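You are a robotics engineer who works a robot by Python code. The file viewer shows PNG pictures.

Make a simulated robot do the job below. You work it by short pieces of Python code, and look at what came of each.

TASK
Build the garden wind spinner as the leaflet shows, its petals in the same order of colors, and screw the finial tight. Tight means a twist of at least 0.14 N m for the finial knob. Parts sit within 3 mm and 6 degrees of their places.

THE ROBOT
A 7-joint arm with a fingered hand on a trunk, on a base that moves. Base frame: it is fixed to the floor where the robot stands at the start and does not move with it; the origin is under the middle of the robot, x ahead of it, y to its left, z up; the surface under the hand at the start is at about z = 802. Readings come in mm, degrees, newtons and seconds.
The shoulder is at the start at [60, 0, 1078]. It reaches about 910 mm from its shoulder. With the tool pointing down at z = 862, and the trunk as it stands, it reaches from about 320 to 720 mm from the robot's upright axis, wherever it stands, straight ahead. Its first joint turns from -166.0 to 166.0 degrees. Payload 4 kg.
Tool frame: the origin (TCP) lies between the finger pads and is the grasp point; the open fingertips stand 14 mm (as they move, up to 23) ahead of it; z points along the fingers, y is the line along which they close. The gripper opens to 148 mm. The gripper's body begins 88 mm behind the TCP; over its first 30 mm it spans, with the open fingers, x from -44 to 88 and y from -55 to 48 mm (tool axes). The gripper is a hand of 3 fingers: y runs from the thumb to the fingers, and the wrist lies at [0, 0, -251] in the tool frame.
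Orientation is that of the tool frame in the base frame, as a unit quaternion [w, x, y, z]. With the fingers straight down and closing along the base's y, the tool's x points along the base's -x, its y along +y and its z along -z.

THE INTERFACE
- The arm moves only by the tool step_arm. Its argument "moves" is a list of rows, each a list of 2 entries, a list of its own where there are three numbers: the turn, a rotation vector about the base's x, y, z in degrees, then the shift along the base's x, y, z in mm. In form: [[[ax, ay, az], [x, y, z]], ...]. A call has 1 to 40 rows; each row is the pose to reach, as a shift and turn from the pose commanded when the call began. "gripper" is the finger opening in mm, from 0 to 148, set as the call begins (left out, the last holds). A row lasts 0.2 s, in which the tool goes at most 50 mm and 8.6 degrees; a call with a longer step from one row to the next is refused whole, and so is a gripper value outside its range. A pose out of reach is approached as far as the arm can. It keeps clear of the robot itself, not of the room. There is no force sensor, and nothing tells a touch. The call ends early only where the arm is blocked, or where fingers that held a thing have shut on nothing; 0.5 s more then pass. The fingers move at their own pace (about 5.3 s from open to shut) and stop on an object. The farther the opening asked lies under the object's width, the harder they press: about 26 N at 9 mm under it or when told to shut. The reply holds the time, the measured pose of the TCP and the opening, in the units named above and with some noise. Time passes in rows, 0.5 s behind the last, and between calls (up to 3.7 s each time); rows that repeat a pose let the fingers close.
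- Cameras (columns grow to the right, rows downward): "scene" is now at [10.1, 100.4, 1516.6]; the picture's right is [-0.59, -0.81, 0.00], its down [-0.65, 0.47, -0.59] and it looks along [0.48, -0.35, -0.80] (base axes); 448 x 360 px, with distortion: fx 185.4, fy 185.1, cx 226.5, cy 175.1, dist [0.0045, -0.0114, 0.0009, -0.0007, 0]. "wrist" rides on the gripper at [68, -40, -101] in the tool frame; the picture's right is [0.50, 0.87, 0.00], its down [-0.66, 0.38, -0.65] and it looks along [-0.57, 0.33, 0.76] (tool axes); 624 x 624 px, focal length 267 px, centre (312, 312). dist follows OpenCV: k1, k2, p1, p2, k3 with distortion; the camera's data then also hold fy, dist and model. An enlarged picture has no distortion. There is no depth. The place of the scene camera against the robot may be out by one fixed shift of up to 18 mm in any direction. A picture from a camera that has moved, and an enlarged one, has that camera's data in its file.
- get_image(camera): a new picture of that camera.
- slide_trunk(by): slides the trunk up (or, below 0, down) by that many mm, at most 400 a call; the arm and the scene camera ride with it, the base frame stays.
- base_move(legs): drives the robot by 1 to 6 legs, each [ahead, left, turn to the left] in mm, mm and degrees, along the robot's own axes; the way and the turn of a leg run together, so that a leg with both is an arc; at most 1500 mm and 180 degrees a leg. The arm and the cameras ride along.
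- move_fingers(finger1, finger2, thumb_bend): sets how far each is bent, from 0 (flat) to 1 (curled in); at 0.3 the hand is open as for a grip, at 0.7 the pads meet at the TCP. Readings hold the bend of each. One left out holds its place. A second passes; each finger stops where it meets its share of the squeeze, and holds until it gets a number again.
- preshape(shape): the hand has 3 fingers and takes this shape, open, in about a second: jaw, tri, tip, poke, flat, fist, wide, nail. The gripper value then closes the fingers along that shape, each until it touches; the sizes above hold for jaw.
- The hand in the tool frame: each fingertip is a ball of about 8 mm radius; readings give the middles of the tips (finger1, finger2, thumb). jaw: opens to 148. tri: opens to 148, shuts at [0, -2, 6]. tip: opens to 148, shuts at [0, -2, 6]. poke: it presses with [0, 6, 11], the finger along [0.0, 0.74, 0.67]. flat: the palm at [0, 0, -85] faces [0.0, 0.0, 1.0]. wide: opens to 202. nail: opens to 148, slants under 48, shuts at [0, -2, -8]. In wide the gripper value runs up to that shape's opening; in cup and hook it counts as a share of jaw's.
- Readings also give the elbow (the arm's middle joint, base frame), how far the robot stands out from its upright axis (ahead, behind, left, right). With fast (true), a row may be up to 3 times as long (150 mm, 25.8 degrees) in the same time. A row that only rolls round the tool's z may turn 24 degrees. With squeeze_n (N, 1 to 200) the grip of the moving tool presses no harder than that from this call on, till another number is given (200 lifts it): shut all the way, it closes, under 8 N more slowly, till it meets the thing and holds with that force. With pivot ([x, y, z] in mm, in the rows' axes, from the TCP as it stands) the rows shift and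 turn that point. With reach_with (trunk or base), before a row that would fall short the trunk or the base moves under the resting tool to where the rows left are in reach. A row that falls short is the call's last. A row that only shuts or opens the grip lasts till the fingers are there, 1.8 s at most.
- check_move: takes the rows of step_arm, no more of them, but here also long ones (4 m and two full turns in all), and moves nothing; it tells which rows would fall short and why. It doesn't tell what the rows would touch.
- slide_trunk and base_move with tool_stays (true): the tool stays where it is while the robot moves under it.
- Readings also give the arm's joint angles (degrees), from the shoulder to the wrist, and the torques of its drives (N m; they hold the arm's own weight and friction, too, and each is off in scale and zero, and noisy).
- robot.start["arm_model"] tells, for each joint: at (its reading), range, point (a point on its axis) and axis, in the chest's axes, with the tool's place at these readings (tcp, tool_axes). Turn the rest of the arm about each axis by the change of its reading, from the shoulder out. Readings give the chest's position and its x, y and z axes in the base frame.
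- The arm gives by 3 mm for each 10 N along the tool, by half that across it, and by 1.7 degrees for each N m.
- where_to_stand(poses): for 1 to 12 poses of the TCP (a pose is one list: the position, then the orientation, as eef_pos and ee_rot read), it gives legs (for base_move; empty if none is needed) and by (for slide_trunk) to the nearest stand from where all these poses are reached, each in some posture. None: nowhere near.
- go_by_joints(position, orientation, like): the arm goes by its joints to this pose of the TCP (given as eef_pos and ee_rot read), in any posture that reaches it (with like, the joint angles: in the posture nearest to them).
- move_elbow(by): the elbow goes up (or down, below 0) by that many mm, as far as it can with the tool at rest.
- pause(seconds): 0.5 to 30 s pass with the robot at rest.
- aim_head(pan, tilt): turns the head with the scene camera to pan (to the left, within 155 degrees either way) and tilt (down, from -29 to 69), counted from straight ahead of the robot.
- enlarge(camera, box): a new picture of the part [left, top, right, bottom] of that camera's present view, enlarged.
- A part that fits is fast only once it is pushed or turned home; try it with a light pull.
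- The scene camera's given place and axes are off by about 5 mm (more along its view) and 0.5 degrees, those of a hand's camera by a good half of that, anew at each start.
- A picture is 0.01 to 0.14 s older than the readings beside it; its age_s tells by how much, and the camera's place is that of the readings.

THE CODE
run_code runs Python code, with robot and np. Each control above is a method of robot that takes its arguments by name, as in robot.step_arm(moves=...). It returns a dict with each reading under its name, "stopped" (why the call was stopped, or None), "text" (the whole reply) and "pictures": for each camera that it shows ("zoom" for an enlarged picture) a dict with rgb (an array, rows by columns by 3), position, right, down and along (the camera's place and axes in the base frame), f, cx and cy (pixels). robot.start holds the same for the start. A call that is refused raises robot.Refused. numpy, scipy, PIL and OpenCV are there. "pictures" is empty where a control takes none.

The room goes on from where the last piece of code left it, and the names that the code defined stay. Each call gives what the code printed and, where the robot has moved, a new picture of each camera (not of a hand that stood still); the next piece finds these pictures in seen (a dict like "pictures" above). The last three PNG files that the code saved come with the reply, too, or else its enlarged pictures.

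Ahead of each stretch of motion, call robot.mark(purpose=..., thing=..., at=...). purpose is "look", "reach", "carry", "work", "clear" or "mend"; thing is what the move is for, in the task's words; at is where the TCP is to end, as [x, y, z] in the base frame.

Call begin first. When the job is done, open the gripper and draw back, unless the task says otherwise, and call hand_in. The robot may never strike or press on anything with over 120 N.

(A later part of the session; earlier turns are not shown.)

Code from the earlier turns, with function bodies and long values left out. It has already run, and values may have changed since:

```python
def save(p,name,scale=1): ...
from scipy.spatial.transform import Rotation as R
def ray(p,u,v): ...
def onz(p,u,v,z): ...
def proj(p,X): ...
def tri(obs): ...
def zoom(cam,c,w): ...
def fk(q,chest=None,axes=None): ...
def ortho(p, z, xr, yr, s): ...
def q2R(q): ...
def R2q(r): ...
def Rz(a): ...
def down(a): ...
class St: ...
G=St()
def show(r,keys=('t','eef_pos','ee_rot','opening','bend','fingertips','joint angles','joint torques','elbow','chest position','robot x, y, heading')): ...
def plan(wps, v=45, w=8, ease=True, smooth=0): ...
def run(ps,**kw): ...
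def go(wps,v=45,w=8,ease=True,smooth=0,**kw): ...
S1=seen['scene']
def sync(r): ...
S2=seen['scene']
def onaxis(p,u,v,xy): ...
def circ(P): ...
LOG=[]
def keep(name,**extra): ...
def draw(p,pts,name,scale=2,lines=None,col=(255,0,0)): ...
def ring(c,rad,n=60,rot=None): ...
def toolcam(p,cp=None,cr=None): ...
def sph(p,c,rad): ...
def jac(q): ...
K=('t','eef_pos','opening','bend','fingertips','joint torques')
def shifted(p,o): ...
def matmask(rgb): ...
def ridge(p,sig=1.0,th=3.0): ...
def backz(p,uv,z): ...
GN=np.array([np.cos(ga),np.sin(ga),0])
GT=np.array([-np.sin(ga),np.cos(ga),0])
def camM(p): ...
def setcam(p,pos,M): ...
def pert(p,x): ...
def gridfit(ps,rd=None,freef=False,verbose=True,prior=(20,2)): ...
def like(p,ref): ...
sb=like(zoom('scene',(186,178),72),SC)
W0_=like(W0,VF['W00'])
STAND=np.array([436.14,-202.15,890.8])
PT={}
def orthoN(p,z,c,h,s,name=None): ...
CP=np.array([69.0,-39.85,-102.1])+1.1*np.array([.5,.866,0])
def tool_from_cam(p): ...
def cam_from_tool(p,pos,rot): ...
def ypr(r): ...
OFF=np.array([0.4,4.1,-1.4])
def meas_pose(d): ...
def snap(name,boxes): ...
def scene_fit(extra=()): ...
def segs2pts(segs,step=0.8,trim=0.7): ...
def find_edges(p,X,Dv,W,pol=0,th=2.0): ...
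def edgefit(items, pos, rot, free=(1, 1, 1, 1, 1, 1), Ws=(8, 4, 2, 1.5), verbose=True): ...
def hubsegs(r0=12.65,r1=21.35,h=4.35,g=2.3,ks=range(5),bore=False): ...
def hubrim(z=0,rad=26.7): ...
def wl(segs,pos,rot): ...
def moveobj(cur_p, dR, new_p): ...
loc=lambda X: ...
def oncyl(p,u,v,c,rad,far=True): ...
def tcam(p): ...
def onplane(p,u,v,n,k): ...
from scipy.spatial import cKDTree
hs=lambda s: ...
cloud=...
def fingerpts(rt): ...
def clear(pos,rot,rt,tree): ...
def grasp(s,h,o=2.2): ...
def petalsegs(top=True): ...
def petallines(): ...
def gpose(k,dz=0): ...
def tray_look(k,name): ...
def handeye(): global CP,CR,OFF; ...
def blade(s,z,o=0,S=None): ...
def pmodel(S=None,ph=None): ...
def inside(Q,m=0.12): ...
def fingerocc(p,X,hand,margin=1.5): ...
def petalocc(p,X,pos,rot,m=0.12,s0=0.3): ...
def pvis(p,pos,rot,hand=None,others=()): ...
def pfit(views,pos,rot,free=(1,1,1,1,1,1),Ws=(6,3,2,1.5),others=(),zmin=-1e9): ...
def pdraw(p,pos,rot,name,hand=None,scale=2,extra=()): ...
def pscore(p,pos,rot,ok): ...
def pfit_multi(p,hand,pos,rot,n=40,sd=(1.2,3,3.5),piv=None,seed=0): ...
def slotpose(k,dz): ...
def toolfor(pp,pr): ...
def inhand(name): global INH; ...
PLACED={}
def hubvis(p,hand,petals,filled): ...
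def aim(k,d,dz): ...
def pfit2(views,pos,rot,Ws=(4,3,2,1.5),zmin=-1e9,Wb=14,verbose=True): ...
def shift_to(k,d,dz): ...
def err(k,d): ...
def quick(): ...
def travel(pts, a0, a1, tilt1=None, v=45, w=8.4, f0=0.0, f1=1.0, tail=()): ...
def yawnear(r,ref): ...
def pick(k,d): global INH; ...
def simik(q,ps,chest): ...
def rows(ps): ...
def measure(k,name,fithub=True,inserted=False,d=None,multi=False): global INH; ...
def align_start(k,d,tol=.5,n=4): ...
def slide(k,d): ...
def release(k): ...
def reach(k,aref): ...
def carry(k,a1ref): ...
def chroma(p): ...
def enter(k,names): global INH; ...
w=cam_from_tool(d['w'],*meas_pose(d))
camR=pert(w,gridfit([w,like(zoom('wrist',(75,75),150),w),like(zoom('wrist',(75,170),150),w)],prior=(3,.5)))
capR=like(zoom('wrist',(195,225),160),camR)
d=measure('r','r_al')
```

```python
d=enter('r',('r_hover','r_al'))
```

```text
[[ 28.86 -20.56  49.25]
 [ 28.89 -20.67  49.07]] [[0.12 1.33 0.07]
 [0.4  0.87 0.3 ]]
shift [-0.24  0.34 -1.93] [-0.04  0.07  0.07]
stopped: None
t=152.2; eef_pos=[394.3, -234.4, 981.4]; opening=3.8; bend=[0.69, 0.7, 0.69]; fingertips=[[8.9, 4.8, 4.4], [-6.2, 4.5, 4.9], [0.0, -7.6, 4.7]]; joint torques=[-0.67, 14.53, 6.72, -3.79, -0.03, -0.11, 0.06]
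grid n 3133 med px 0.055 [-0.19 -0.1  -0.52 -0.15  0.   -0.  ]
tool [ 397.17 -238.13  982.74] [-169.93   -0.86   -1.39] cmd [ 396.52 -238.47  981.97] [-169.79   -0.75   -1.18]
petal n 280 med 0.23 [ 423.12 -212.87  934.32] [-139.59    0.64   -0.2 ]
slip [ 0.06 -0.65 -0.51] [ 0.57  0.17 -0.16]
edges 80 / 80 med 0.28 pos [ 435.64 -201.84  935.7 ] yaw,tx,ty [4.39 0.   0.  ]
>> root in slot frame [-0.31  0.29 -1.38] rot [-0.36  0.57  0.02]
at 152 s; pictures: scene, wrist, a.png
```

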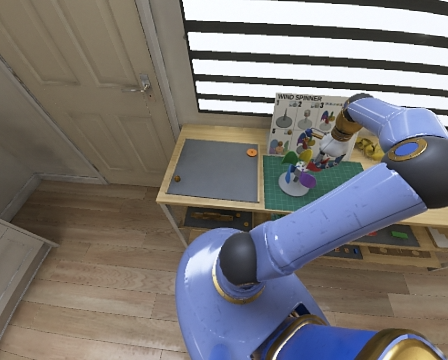

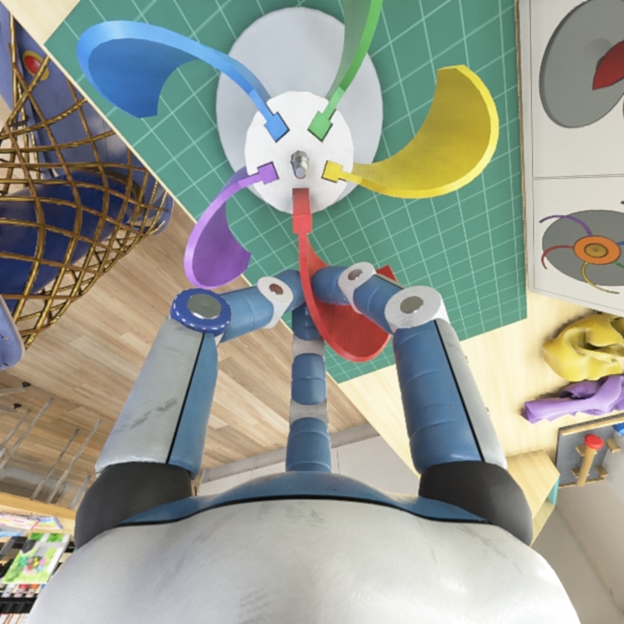

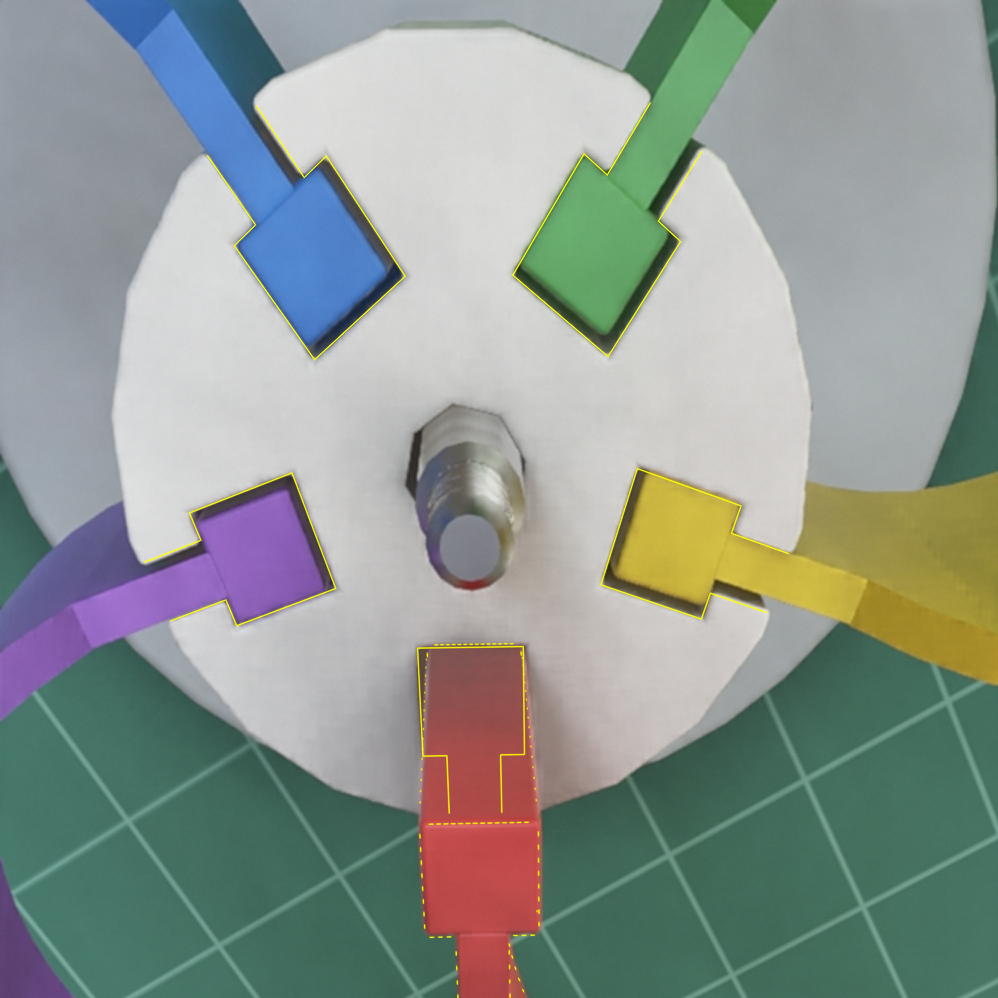

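```python
sr=slotpose('r',0)[1]
r=go([(G.p+sr.apply([0,-.3,-4]),G.r)],v=2,ease=False);d=measure('r','r_in2',inserted=True);assert err('r',d)[0][2]<-4.3
d=slide('r',d);assert err('r',d)[0][2]<-38.6
d=release('r');save(zoom('scene',(300,170),56),'b.png',2);save(capR,'c.png',2)
```

```text
grid n 3096 med px 0.056 [ 0.36 -0.23  0.46 -0.01 -0.03  0.01]
tool [ 396.2  -236.95  978.71] [-169.93   -0.85   -1.38] cmd [ 396.32 -238.24  977.97] [-169.79   -0.75   -1.18]
petal n 279 med 0.31 [ 422.69 -213.38  929.33] [-140.03   -1.15   -0.71]
slip [0.23 1.74 1.  ] [-1.87  0.19  0.42]
edges 80 / 80 med 0.22 pos [ 435.63 -201.84  935.7 ] yaw,tx,ty [4.4 0.  0. ]
>> root in slot frame [ 0.34  0.4  -6.37] rot [ 1.34 -0.21 -0.44]
stopped: None
t=154.9; eef_pos=[394.6, -233.4, 942.4]; opening=2.8; bend=[0.69, 0.7, 0.7]; fingertips=[[8.9, 4.8, 4.4], [-6.2, 4.5, 4.9], [-0.4, -7.2, 4.7]]; joint torques=[-0.69, 14.97, 7.12, -3.03, 0.16, -0.22, 0.04]
grid n 2815 med px 0.044 [-0.51  0.02 -0.28  0.   -0.    0.01]
tool [ 396.91 -237.81  944.12] [-169.95   -0.84   -1.38] cmd [ 396.32 -238.24  943.34] [-169.79   -0.75   -1.18]
petal n 121 med 0.2 [ 423.86 -212.56  896.42] [-140.11    0.74   -0.8 ]
slip [ 0.76 -1.54 -1.69] [1.83 0.41 0.09]
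edges 80 / 80 med 0.36 pos [ 435.53 -202.14  935.7 ] yaw,tx,ty [4.23 0.   0.  ]
>> root in slot frame [ -1.36   0.42 -39.28] rot [-0.05  1.08 -0.34]
stopped: None
t=157.6; eef_pos=[393.4, -233.4, 1001.1]; opening=31.6; bend=[0.62, 0.62, 0.61]; fingertips=[[19.4, 11.3, 5.0], [-19.9, 10.9, 6.0], [-0.2, -23.5, 5.3]]; joint torques=[-0.97, 13.82, 6.12, -3.76, -0.07, 0.06, 0.08]
grid n 3397 med px 0.055 [ 1.06 -0.07 -0.11 -0.07  0.02  0.04]
tool [ 396.33 -237.59 1002.67] [-169.97   -0.12   -0.24] cmd [ 396.32 -238.24 1001.34] [-169.79    0.      0.  ]
edges 100 / 100 med 0.25 pos [ 435.83 -201.79  935.7 ] yaw,tx,ty [4.35 0.   0.  ]
at 158 s; pictures: scene, wrist, a.png, b.png, c.png
```

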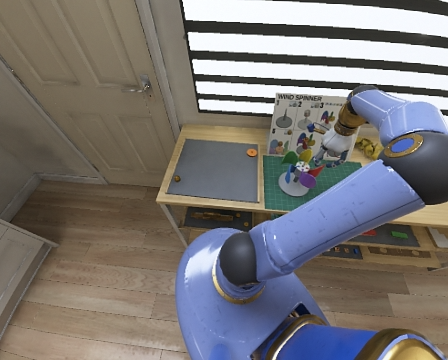

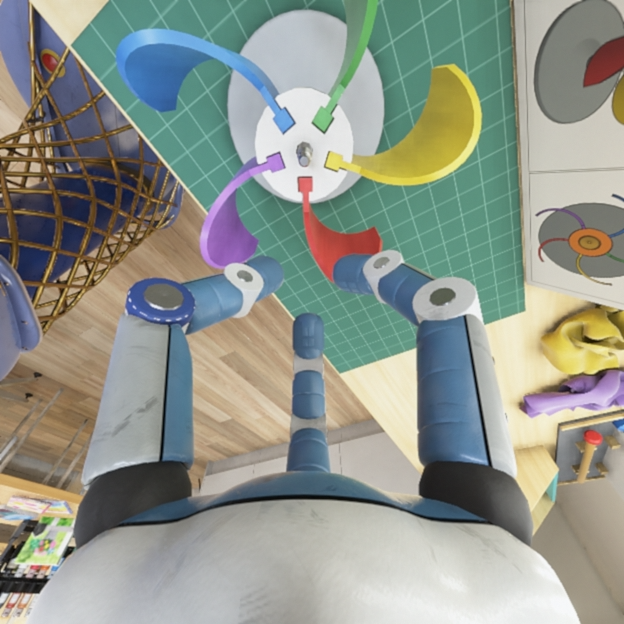

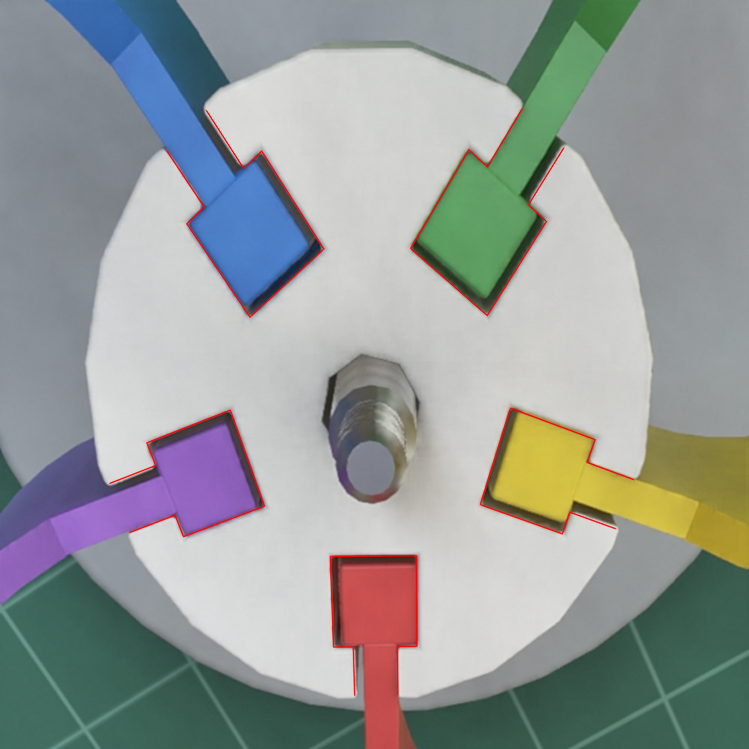

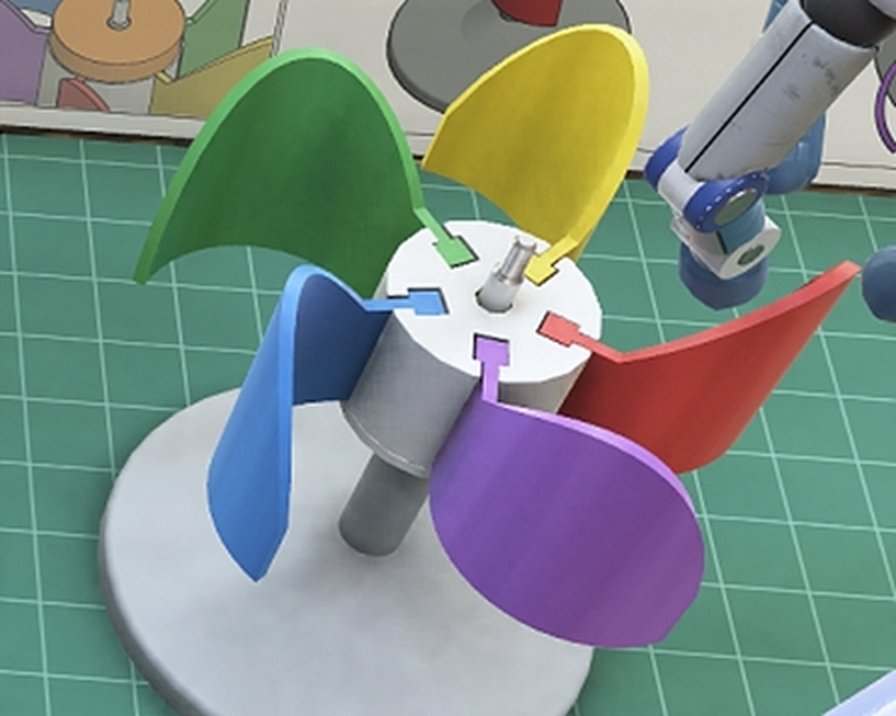

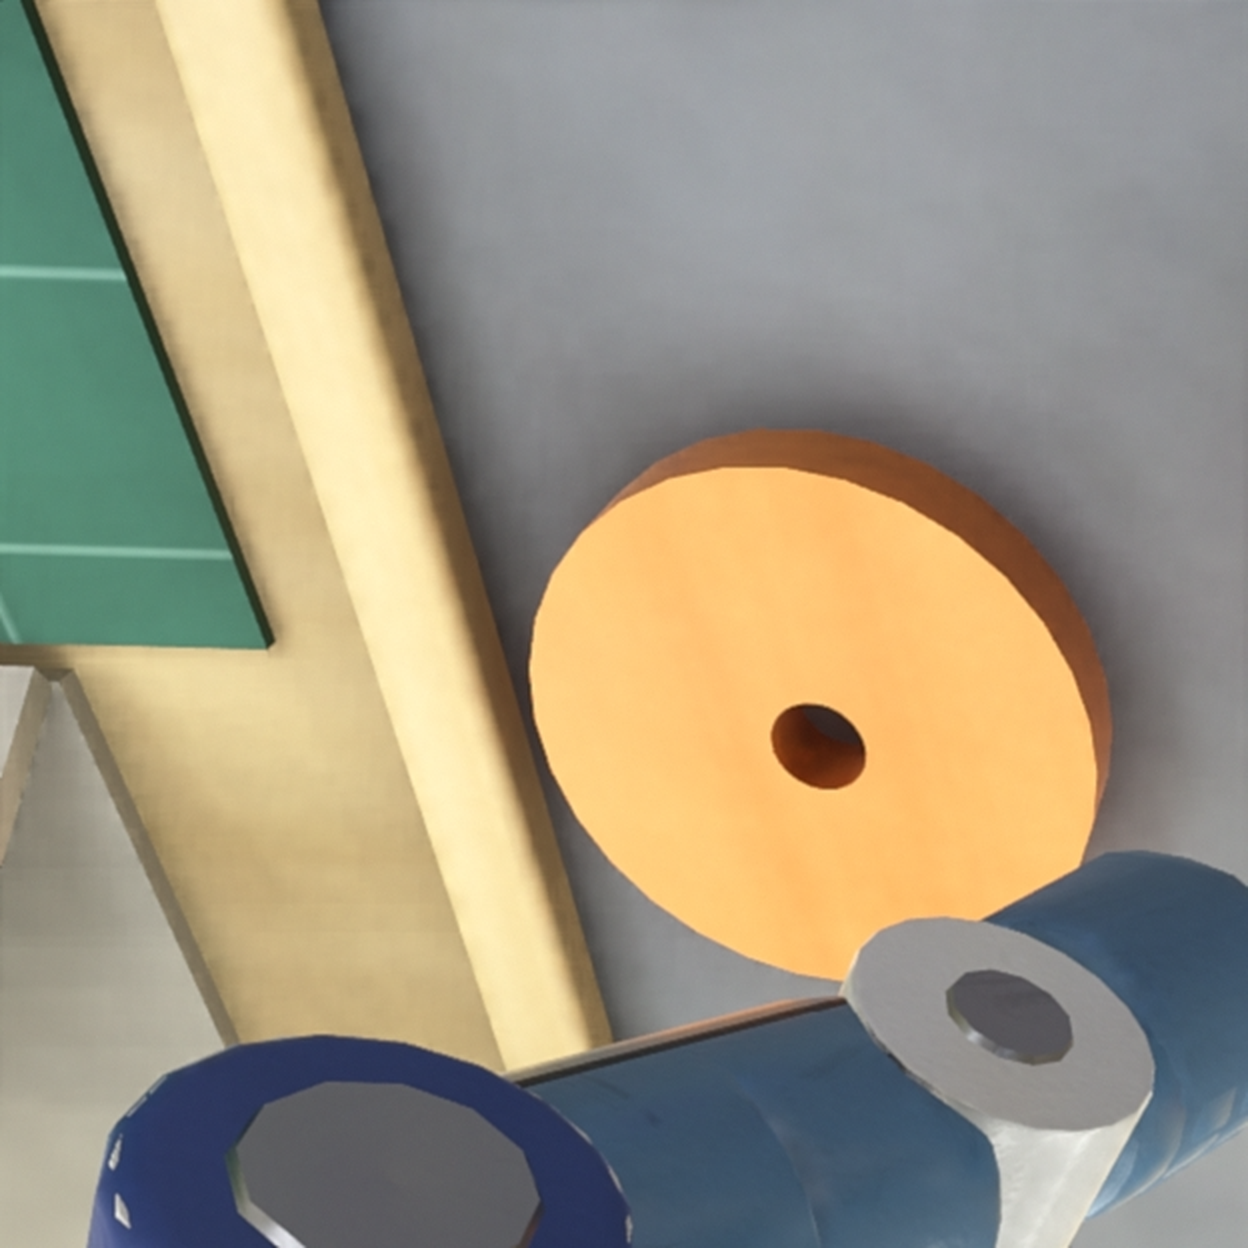

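```python
dp=[x for x in LOG if x['name']=='p_above'][0]
def blobc(p,uv,rad):
    g=p['rgb'].astype(float).mean(2);v,u=np.mgrid[:g.shape[0],:g.shape[1]];m=np.hypot(u-uv[0],v-uv[1])<rad;th=.75*np.percentile(g[m],85);m&=g<th;return u[m].mean()+.5,v[m].mean()+.5
o=[(p,*blobc(p,proj(p,PT['cap']+[-1,1,2])[0],rd)) for p,rd in ((dp['cap'],70),(capR,45),(sb,12),(W0_,14))];CAP,e=tri(o);print(CAP,e)
print(circ([onz(capR,u/2,v/2,CAP[2]) for u,v in [(529,670),(600,515),(760,466),(960,538),(1080,700),(1097,800),(800,975),(600,850)]]))
print(circ([onz(capR,u/2,v/2,CAP[2]) for u,v in [(771,742),(813,703),(866,750),(826,790)]]))
print('cap n,t',CAP@GN,CAP@GT,'rim foot t',[onz(capR,u/2,v/2,808)@GT for u,v in [(318,0),(612,1035)]])
for zz in (814,816,818): print(zz,[round(onz(capR,u/2,v/2,zz)@GT,1) for u,v in [(270,0),(570,1045),(155,0),(505,1065)]])
print('leaflet foot',onz(capR,35/2,667/2,802)@GN,onz(capR,35/2,667/2,802)@GT,onz(capR,72/2,670/2,800)@GT)
X,e=tri([(shifted(S1,np.array([0,-11,3])),181.5,94),(shifted(seen['scene'],np.array([4,-10,3])),276.5,92.5),(shifted(S2,np.array([0,-11,3])),102.5,104)]);print('leaflet top left',X@GN,X@GT,X[2],e)
CP=CP+[0,0,-2.1];OFF=OFF+[0,0,2.1];G.p=G.p+[0.2,0.7,-2.1+.8]
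zf=tcam(zoom('wrist',(310,290),170));ft=G.last['fingertips'];draw(zf,ft,'a.png',1.5,[sph(zf,c,8) for c in ft])
rotor=cKDTree(np.vstack([slotpose(j,-40)[1].apply(cloud)+slotpose(j,-40)[0] for j in PLACED]))
for a in range(-140,-80,4): print(a,[min(clear(np.r_[STAND[:2],935.7+14.5+dz],down(a),rt,rotor)) for dz,rt in ((0,32),(5,32),(5,37),(10,32),(10,37))])
```

```text
[665.97 -79.38 817.98] [0.04, 0.05, 0.17, 0.14]
(array([665.97, -79.52]), np.float64(26.07211325286771), array([-0.04,  0.01,  0.04,  0.05, -0.2 ,  0.13,  0.02, -0.01]))
(array([665.97, -79.44]), np.float64(4.422199866565728), array([-0.01,  0.01, -0.01,  0.01]))
cap n,t 651.452767908264 159.4389267047569 rim foot t [np.float64(128.42829473744894), np.float64(126.5123310102903)]
814 [np.float64(127.7), np.float64(124.7), np.float64(118.8), np.float64(117.0)]
816 [np.float64(128.7), np.float64(125.8), np.float64(120.0), np.float64(118.1)]
818 [np.float64(129.7), np.float64(126.8), np.float64(121.1), np.float64(119.3)]
leaflet foot 653.0185638346901 77.21563678841929 79.33755315235872
leaflet top left 810.1718102891926 77.33408477973133 1057.8640758916226 [3.32, 2.46, 1.53]
-140 [-5.8, -2.3, -4.7, 1.4, -1.2]
-136 [-5.9, -2.7, -5.1, 0.9, -1.5]
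-132 [-4.1, -1.8, -4.4, 1.2, -1.3]
-128 [-2.0, 0.1, -2.1, 2.4, 0.0]
-124 [-3.5, -0.0, -2.7, 3.6, 0.8]
-120 [-4.6, -0.9, -3.3, 2.6, -0.0]
-116 [-5.6, -2.0, -4.4, 1.7, -0.9]
-112 [-5.2, -2.1, -4.7, 1.4, -1.1]
-108 [-3.2, -1.1, -3.6, 1.8, -0.7]
-104 [-2.5, 0.7, -2.0, 3.2, 0.8]
-100 [-4.1, -0.6, -3.2, 3.0, 0.2]
-96 [-5.1, -1.5, -4.0, 2.1, -0.6]
-92 [-6.2, -2.6, -4.9, 1.2, -1.5]
-88 [-6.0, -2.8, -5.3, 0.7, -1.7]
-84 [-3.9, -1.8, -4.3, 1.1, -1.4]
at 158 s; pictures: a.png
```

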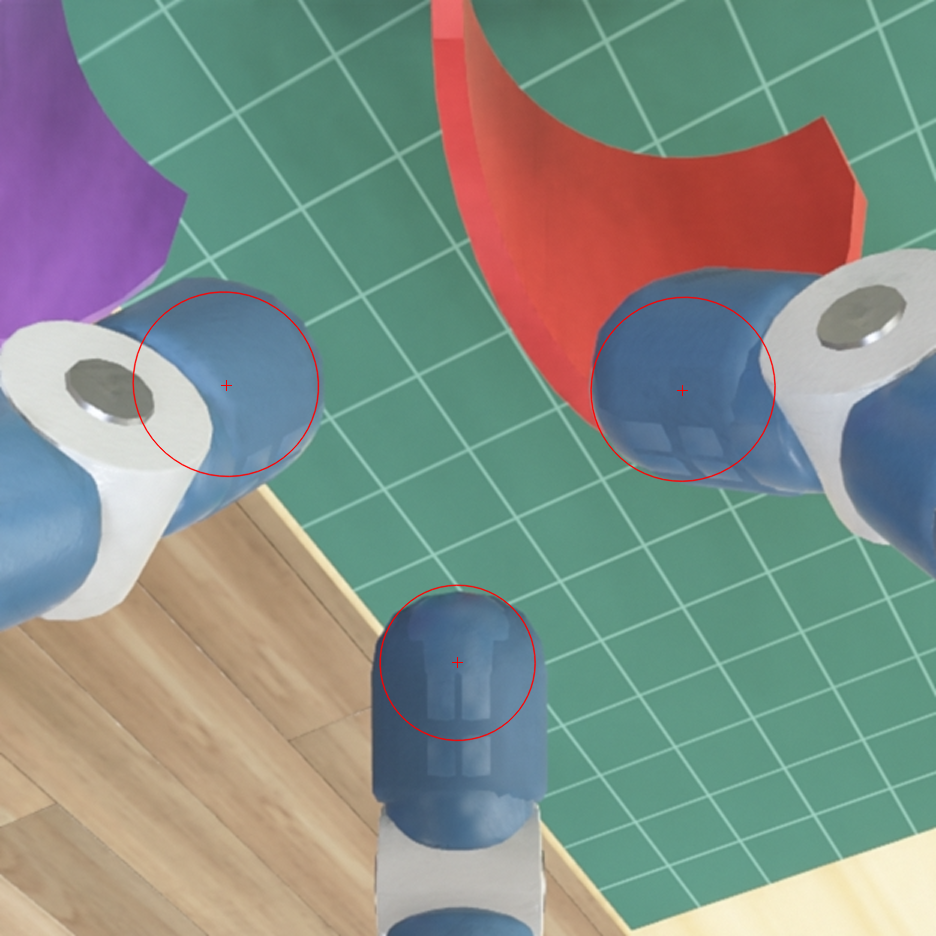

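```python
robot.mark(purpose='reach',thing='orange cap',at=(np.r_[CAP[:2],822]+OFF).round().tolist())
tp_=np.r_[CAP[:2],822.];dv=(tp_-G.p)*[1,1,0];dv/=np.linalg.norm(dv)
ps=travel([np.r_[(G.p+dv*20)[:2],1008],np.r_[(G.p+dv*190)[:2],1005],tp_+[0,0,110],tp_+[0,0,22]],yawnear(G.r,-170),-80.6,f1=.85)
c=robot.check_move(moves=rows(ps+[(tp_,ps[-1][1])]));print(c['text']);assert 'every row is in reach' in c['text']
r=run(ps,gripper=62);show(r)
d=snap('cap_above',[((310,262),130)])
def ringm(rad,z=0,a0=0,a1=360,n=90):
    a=np.radians(np.linspace(a0,a1,n,endpoint=False));return np.c_[rad*np.cos(a),rad*np.sin(a),z+0*a],np.c_[-np.sin(a),np.cos(a),0*a]
def capfit(z,hand,pos,rot,free=(1,1,1,1,1,1),Ws=(14,8,4,2,1.5),bore=True):
    dv=rot.inv().apply(z['position']-pos);az=np.degrees(np.arctan2(dv[1],dv[0]));it=[]
    for P,D in [ringm(26.0),ringm(26.0,-10,az-50,az+50,40)]+([ringm(4.42,0,n=40)] if bore else []):
        ok=~fingerocc(z,rot.apply(P)+pos,hand,0);it.append((z,P[ok],D[ok],0))
    return edgefit(it,pos,rot,tuple(free[:5])+(0,),Ws)
cp,cr=capfit(d['zs'][0],d['T']+(39,),CAP,R.identity())
draw(d['zs'][0],None,'a.png',1.5,[ring(cp,26,rot=cr),ring(cp,4.42,rot=cr)])
```

```text
every row is in reach
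fingertips at the last pose, as now bent (base frame): [[671.0, -54.0, 817.0], [678.0, -93.0, 816.0], [641.0, -79.0, 817.0]]
stopped: None
t=161.0; eef_pos=[663.6, -76.5, 843.8]; ee_rot=[0.001, 0.647, 0.762, 0.001]; opening=62.9; bend=[0.53, 0.53, 0.53]; fingertips=[[34.7, 19.7, 5.1], [-32.7, 19.8, 5.2], [-0.1, -38.3, 5.3]]; joint angles=[-104.6, -70.4, -117.5, 70.9, -61.2, 72.3, -3.1]; joint torques=[-0.31, 21.56, 8.98, -2.1, -0.01, -0.11, 0.06]; elbow=[347.8, -80.3, 1175.4]; chest position=[81.3, 149.7, 1078.4]; robot x, y, heading=[79.5, 149.8, 20.2]
grid n 1400 med px 0.034 [ 0.34  1.19 -0.05  0.02 -0.03 -0.06]
tool [665.63 -78.7  843.58] [-80.68  -0.    -0.19] cmd [665.97 -79.38 844.  ] [-80.6   0.    0. ]
edges 170 / 170 med 0.25 pos [665.97 -79.53 817.87] yaw,tx,ty [-0.   -0.05  0.07]
at 161 s; pictures: scene, wrist, a.png
```

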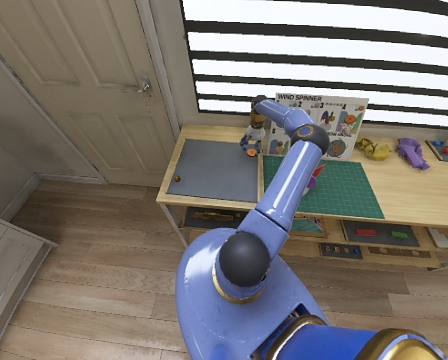

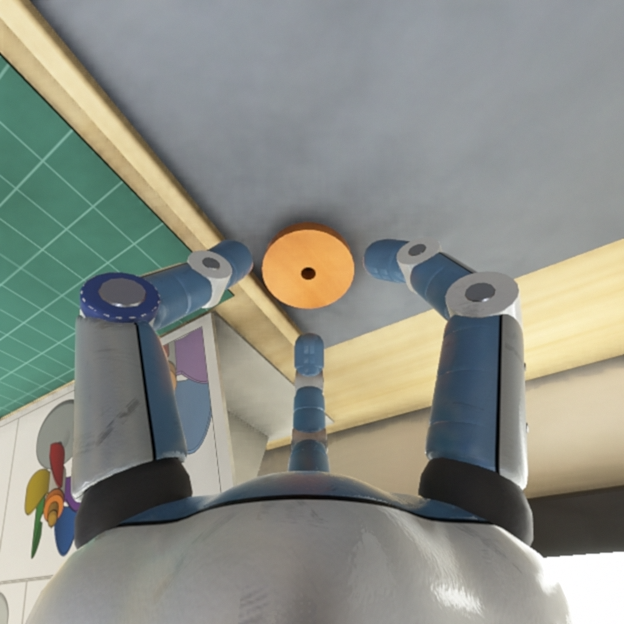

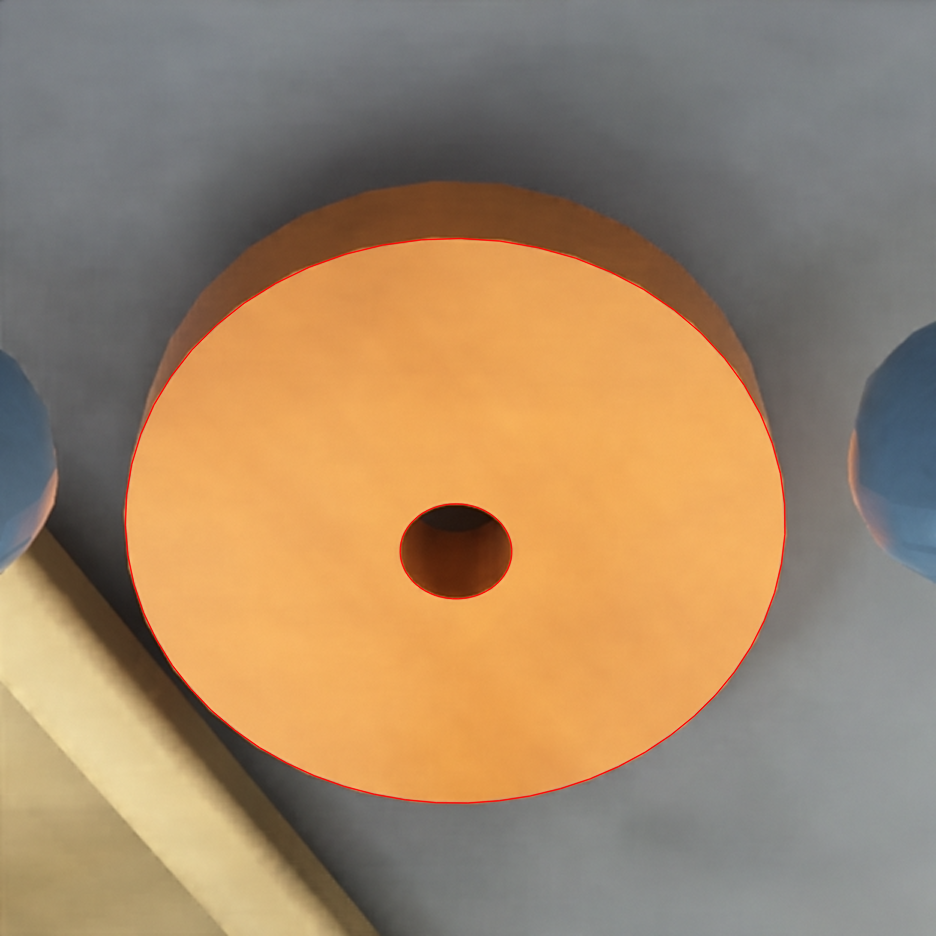

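```python
p_=np.array([666.2,-80.1,821.6])
r=run([(p_+[0,0,h],G.r) for h in (14,6,2,0)]);show(r,K)
r=run([(G.p,G.r)]*4,gripper=0,squeeze_n=10);show(r,K)
d=snap('cap_grip',[((310,285),150)]);cp,cr=capfit(d['zs'][0],d['T']+(32,),CAP,R.identity());save(d['zs'][0],'b.png')
robot.mark(purpose='carry',thing='orange cap',at=(np.r_[STAND[:2],956]+OFF).round().tolist())
r=run([(G.p+[0,0,h],G.r) for h in (4,12,24,40)]);show(r,K)
d=snap('cap_lift',[((310,285),150)]);cp,cr=capfit(d['zs'][0],d['T']+(32,),cp+[0,0,40],cr)
draw(d['zs'][0],None,'a.png',1.5,[ring(cp,26,rot=cr),ring(cp,4.42,rot=cr)])
```

```text
stopped: None
t=161.9; eef_pos=[663.7, -76.7, 822.6]; opening=63.3; bend=[0.53, 0.54, 0.53]; fingertips=[[34.7, 19.7, 5.1], [-32.7, 18.6, 4.9], [-0.1, -38.3, 5.3]]; joint torques=[-0.21, 19.51, 7.93, -1.87, -0.13, -0.07, 0.05]
stopped: None
t=163.9; eef_pos=[663.4, -76.9, 822.7]; opening=44.3; bend=[0.58, 0.58, 0.58]; fingertips=[[26.0, 15.9, 6.1], [-26.7, 15.7, 6.1], [0.6, -28.7, 6.2]]; joint torques=[-0.55, 19.86, 8.0, -2.06, -0.07, -0.08, 0.06]
grid n 1279 med px 0.036 [-0.06  1.02 -0.06 -0.03 -0.   -0.02]
tool [665.49 -79.48 822.54] [-80.7    0.02  -0.22] cmd [666.2 -80.1 821.6] [-80.6   0.    0. ]
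edges 150 / 152 med 0.23 pos [666.22 -79.91 818.17] yaw,tx,ty [-0.   -0.07  0.02]
stopped: None
t=165.1; eef_pos=[662.9, -75.8, 861.0]; opening=44.3; bend=[0.58, 0.58, 0.58]; fingertips=[[26.0, 15.9, 6.1], [-26.7, 15.7, 6.1], [0.6, -28.7, 6.2]]; joint torques=[-1.01, 21.1, 8.98, -2.5, 0.03, 0.08, 0.0]
grid n 2008 med px 0.039 [-0.02  0.63 -0.61 -0.01 -0.07 -0.02]
tool [665.28 -79.91 860.95] [-80.74   0.    -0.29] cmd [666.2 -80.1 861.6] [-80.6   0.    0. ]
edges 153 / 155 med 0.22 pos [666.11 -80.44 856.42] yaw,tx,ty [ 0.   -0.06 -0.11]
at 165 s; pictures: scene, wrist, b.png, a.png
```

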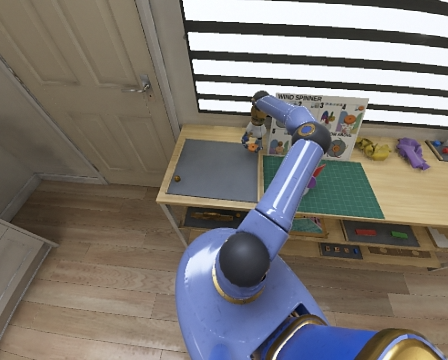

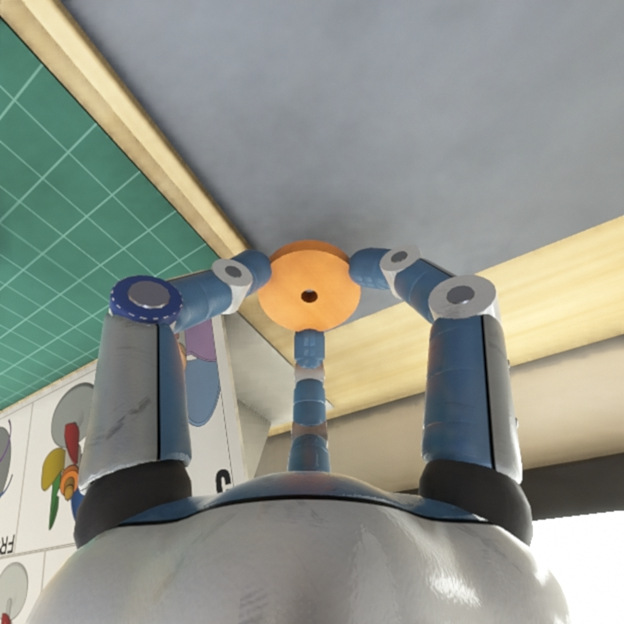

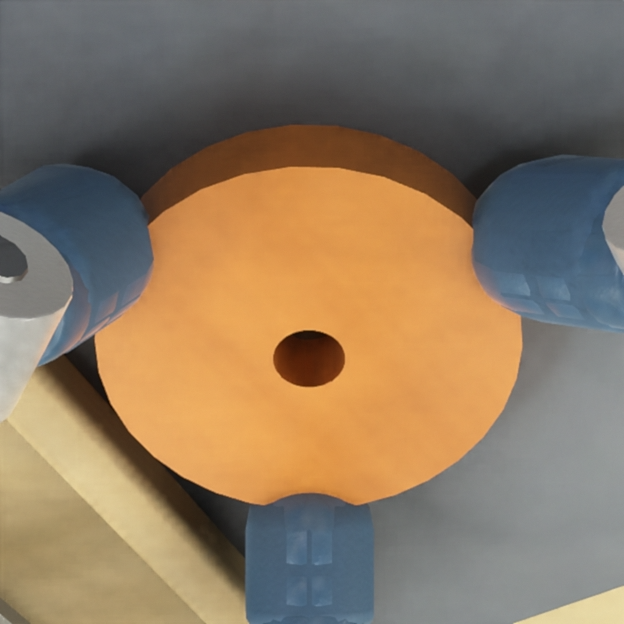

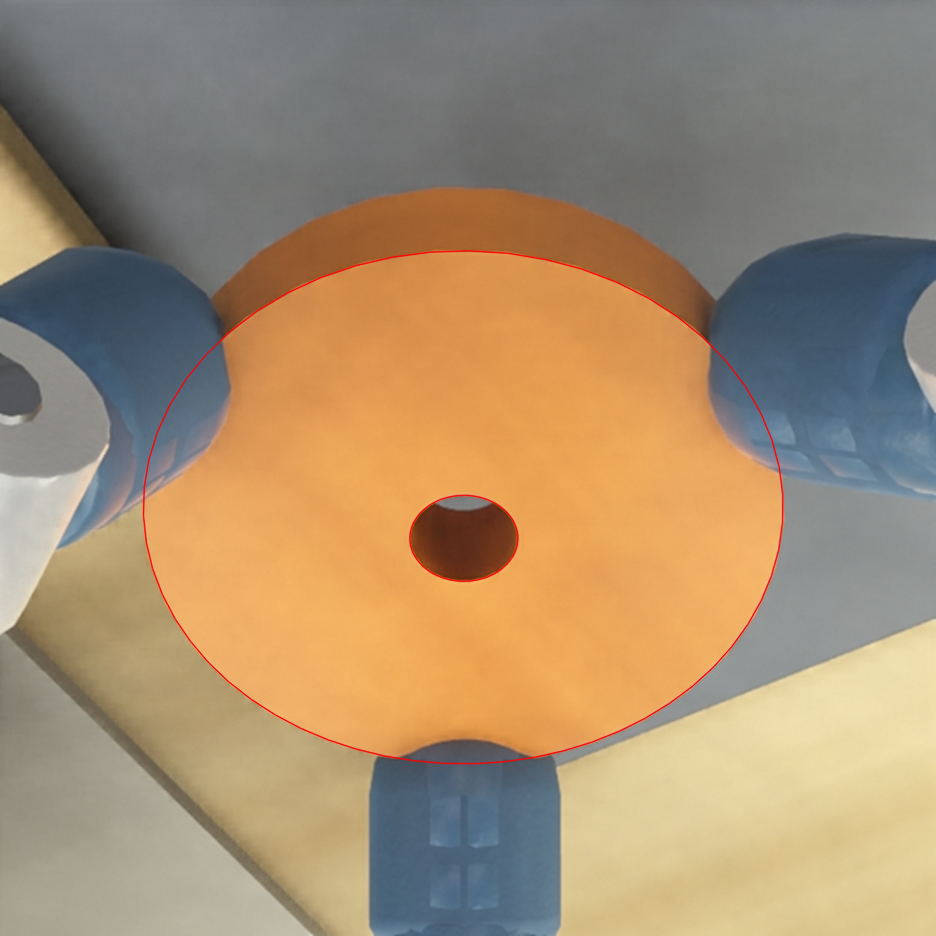

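```python
o_=cp-d['T'][0];tp_=np.r_[STAND[:2],973]-o_+[0.2,-.3,0];dv=(tp_-G.p)*[1,1,0];dv/=np.linalg.norm(dv)
ps=travel([G.p+dv*25+[0,0,55],np.r_[(tp_-dv*135)[:2],1005],np.r_[tp_[:2],1012],tp_+[0,0,8]],-80.6,-79,v=40,tail=[tp_])
r=run(ps);show(r)
d=snap('cap_hover',[((310,285),150)]);cp,cr=capfit(d['zs'][0],d['T']+(32,),d['T'][0]+o_,cr);print('bottom - spindle',cp+cr.apply([0,0,-10])-np.r_[STAND[:2],958.8])
draw(d['zs'][0],None,'a.png',1.5,[ring(cp,26,rot=cr),ring(cp,4.42,rot=cr)]);save(zoom('scene',(305,165),56),'b.png',2)
```

```text
stopped: None
t=167.7; eef_pos=[433.1, -198.0, 978.5]; ee_rot=[0.001, 0.637, 0.771, -0.001]; opening=44.6; bend=[0.58, 0.58, 0.58]; fingertips=[[26.6, 15.2, 5.9], [-25.9, 15.7, 6.0], [0.6, -28.7, 6.2]]; joint angles=[-60.2, -50.9, -102.8, 96.6, -51.4, 75.8, -23.6]; joint torques=[-0.05, 15.17, 8.78, -2.72, -0.11, -0.1, 0.11]; elbow=[130.2, -97.7, 1287.3]; chest position=[81.0, 148.0, 1079.2]; robot x, y, heading=[79.5, 149.8, 20.2]
grid n 4277 med px 0.045 [-0.27 -0.1  -0.06 -0.01 -0.06  0.03]
tool [ 435.4  -201.45  977.54] [-79.08  -0.14  -0.19] cmd [ 435.5  -201.92  977.53] [-79.   0.   0.]
edges 151 / 153 med 0.24 pos [ 436.   -201.88  973.02] yaw,tx,ty [ 0.   -0.28 -0.16]
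bottom - spindle [-0.11  0.22  4.22]
at 168 s; pictures: scene, wrist, a.png, b.png
```

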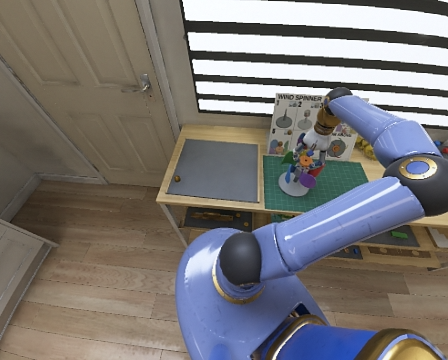

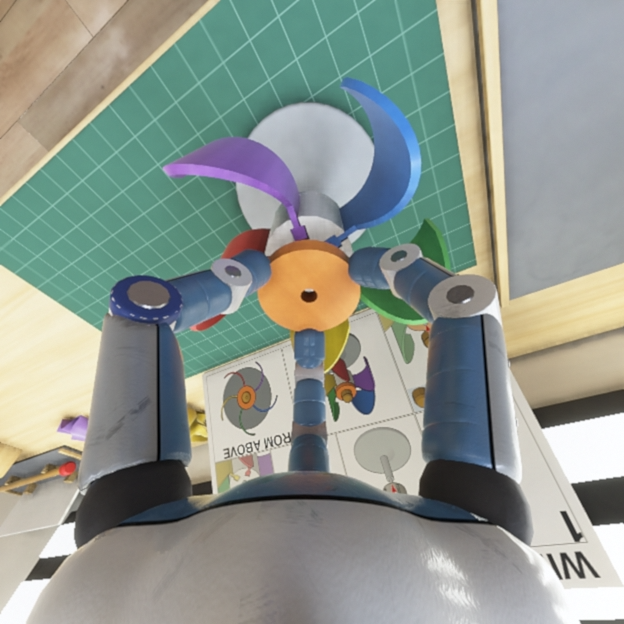

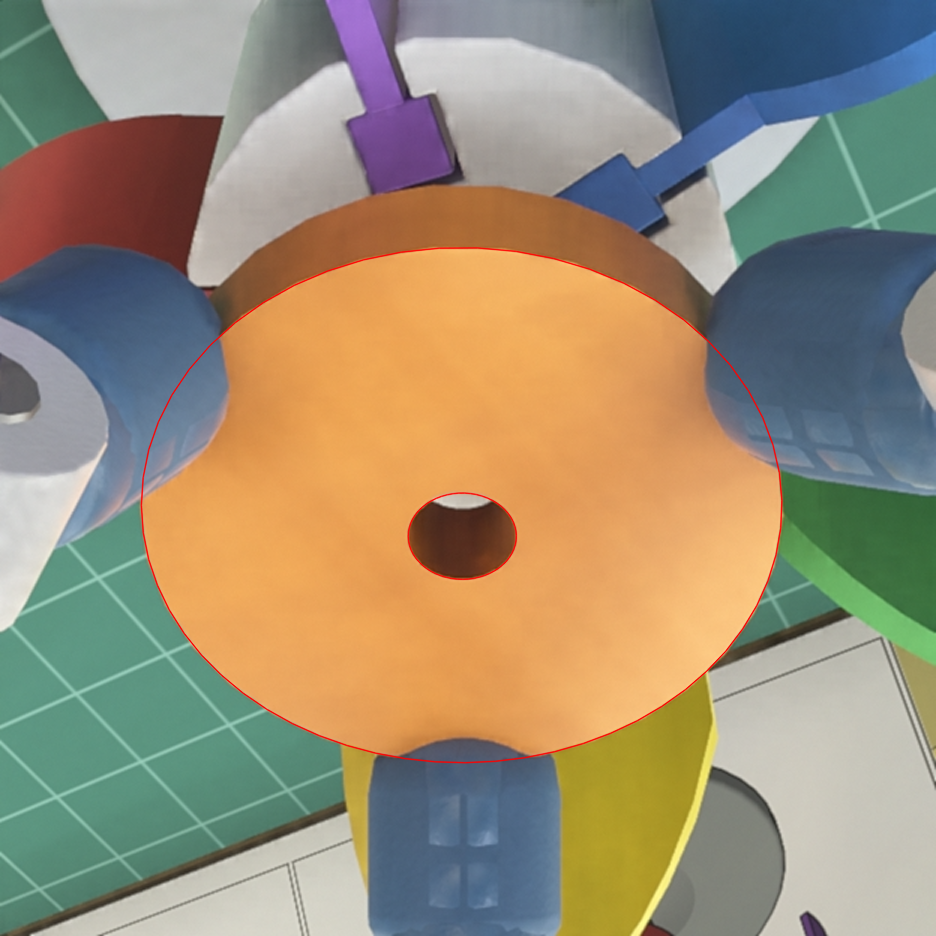

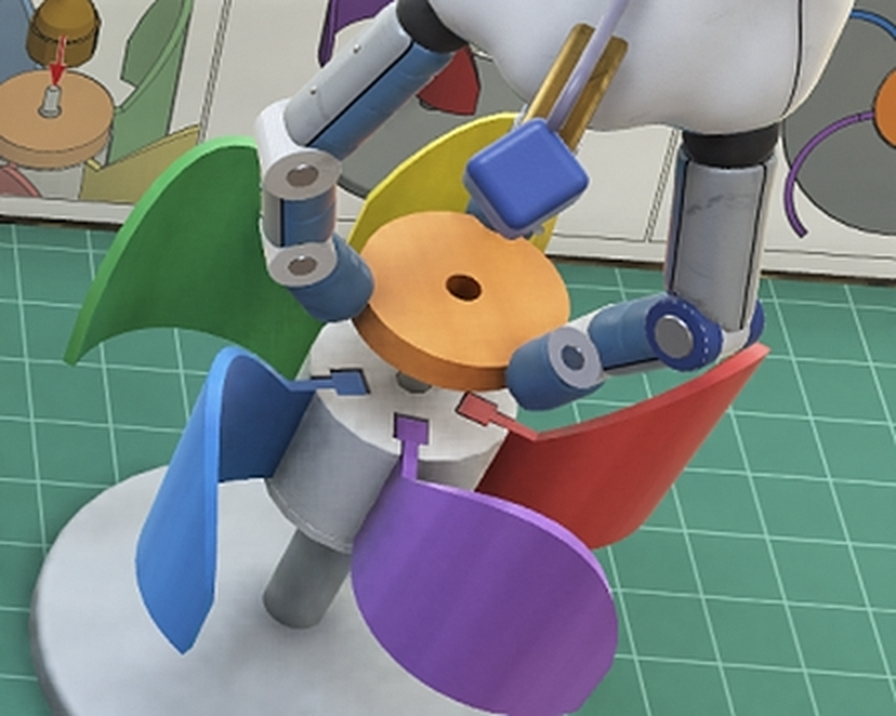

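```python
r=run([(G.p+[0.05,-.1,-h],G.r) for h in (3,7,12,16,19,22)]);show(r,K)
d=snap('cap_in',[((310,280),190)]);cp,cr=capfit(d['zs'][0],d['T']+(32,),d['T'][0]+o_,cr,bore=False)
save(d['zs'][0],'a.png',1.5);save(zoom('scene',(303,167),56),'b.png',2)
```

```text
stopped: None
t=169.3; eef_pos=[432.5, -198.1, 956.1]; opening=44.1; bend=[0.58, 0.58, 0.58]; fingertips=[[26.5, 14.5, 6.1], [-27.2, 14.4, 6.2], [0.6, -28.7, 6.2]]; joint torques=[-0.41, 15.21, 8.62, -2.74, -0.19, 0.0, 0.07]
grid n 4130 med px 0.042 [ 0.37  0.24  0.35  0.04 -0.07  0.02]
tool [ 435.23 -201.86  955.52] [-79.1   -0.16  -0.19] cmd [ 435.55 -202.02  955.53] [-79.   0.   0.]
edges 110 / 112 med 0.18 pos [ 435.52 -202.48  951.09] yaw,tx,ty [-0.   -0.17 -0.41]
at 169 s; pictures: scene, wrist, a.png, b.png
```

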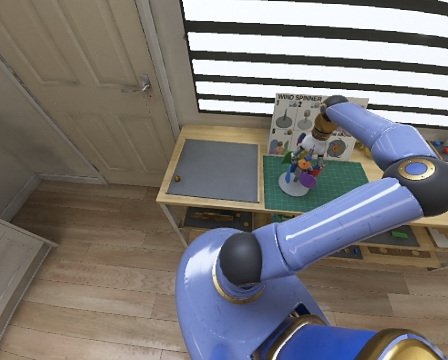

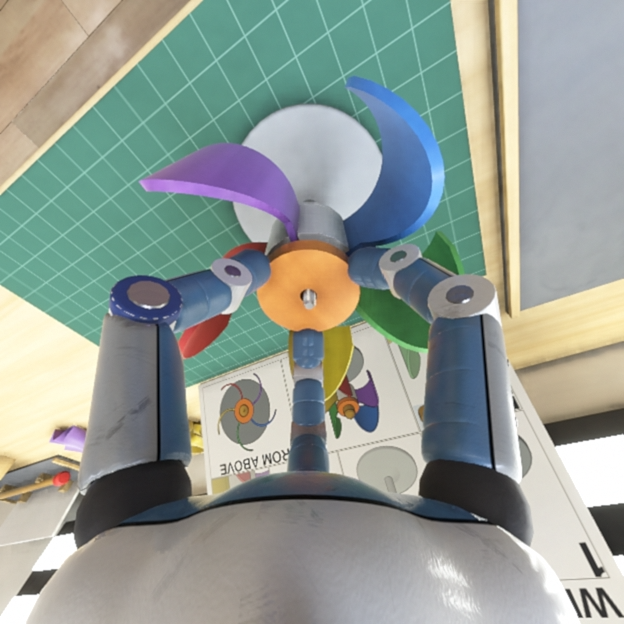

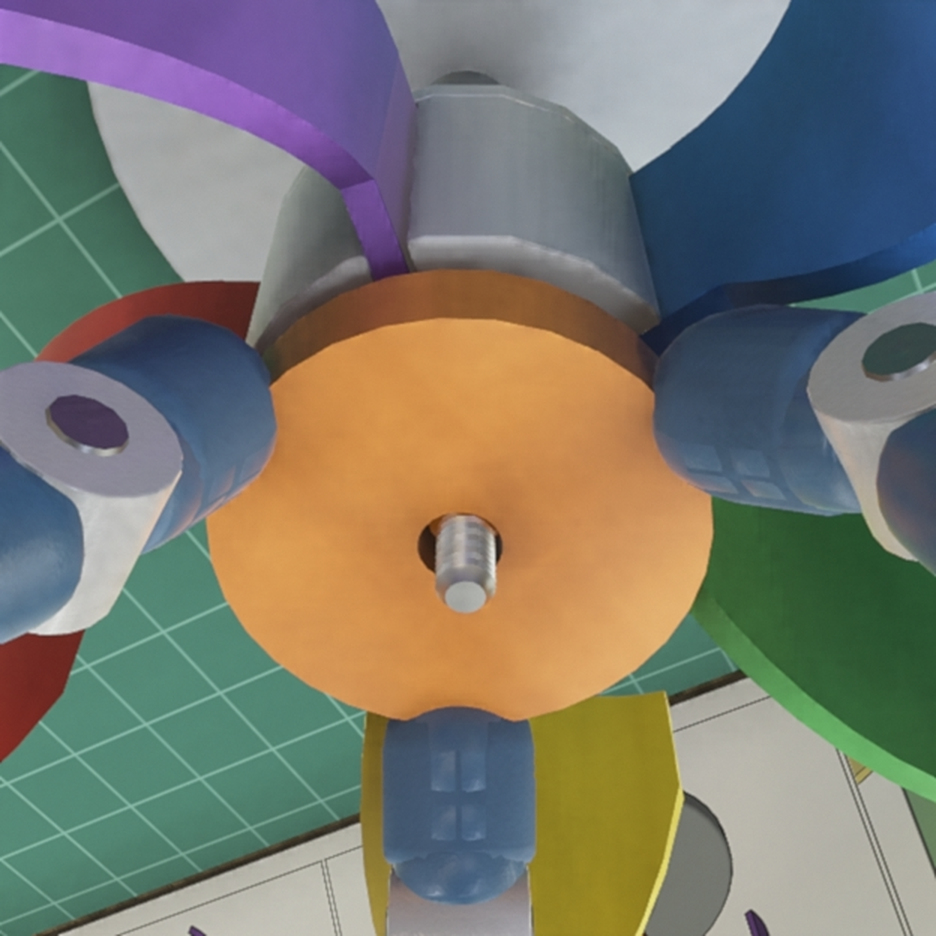

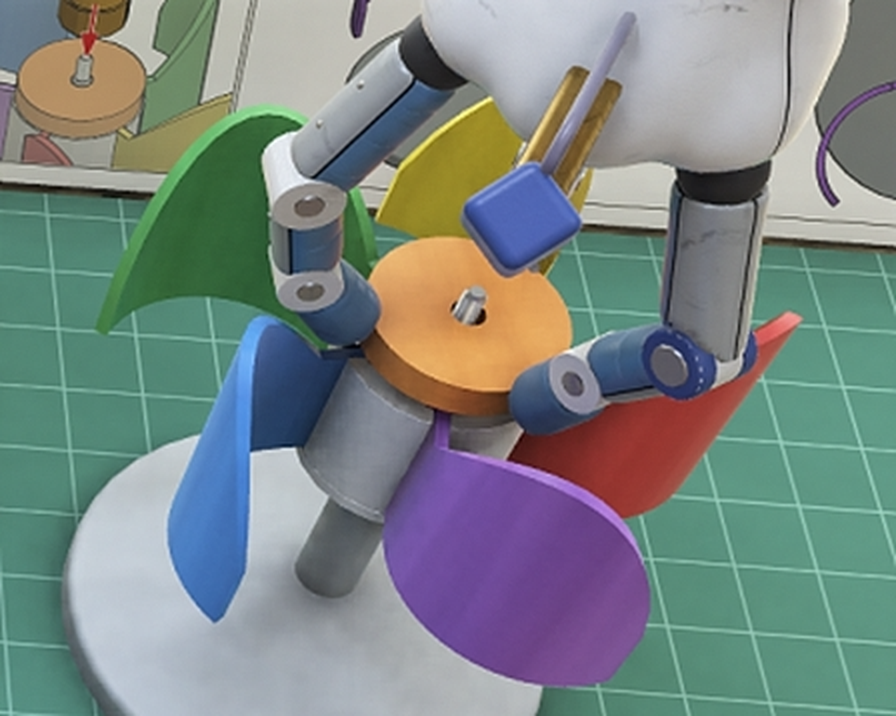

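```python
r=run([(G.p+[0.3,0.1,-h],G.r) for h in (1.5,3)]);show(r,K)
robot.mark(purpose='clear',thing='orange cap',at=(G.p+OFF+[0,0,50]).round().tolist())
r=run([(G.p+[0,0,h],G.r) for h in (0,0,1,10,28,50)],gripper=58);show(r,K)
d=snap('cap_left',[((310,235),130)]);cp,cr=capfit(d['zs'][0],d['T']+(37,),np.r_[STAND[:2],945.8],R.identity(),bore=False)
draw(d['zs'][0],[np.r_[STAND[:2],958.8]],'a.png',1.5,[ring(cp,26,rot=cr)]);save(zoom('scene',(303,167),56),'b.png',2)
e=[x for x in LOG if x['name']=='hub_grip'][0];finH=cam_from_tool(e['fin'],*meas_pose(e));finY=[x for x in LOG if x['name']=='y_above'][0]['fin']
save(np.hstack([finH['rgb'],finY['rgb']]),'c.png')
```

```text
stopped: None
t=170.2; eef_pos=[432.3, -198.3, 953.8]; opening=44.1; bend=[0.58, 0.58, 0.58]; fingertips=[[26.5, 14.5, 6.1], [-27.2, 14.4, 6.2], [0.6, -28.7, 6.2]]; joint torques=[-0.63, 15.07, 8.52, -2.8, -0.21, -0.08, 0.1]
stopped: None
t=172.7; eef_pos=[433.4, -198.2, 1004.5]; opening=57.5; bend=[0.54, 0.55, 0.54]; fingertips=[[32.8, 19.0, 6.3], [-31.6, 18.0, 6.5], [-0.5, -37.6, 6.5]]; joint torques=[-0.7, 14.28, 8.12, -3.26, -0.07, 0.12, 0.1]
grid n 4342 med px 0.053 [-0.07  0.61 -0.65  0.05 -0.07 -0.03]
tool [ 436.46 -201.52 1003.12] [-79.12  -0.18  -0.26] cmd [ 435.85 -201.92 1002.53] [-79.   0.   0.]
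edges 129 / 130 med 0.23 pos [ 435.61 -202.55  945.79] yaw,tx,ty [ 0.   -0.01 -0.14]
at 173 s; pictures: scene, wrist, a.png, b.png, c.png
```

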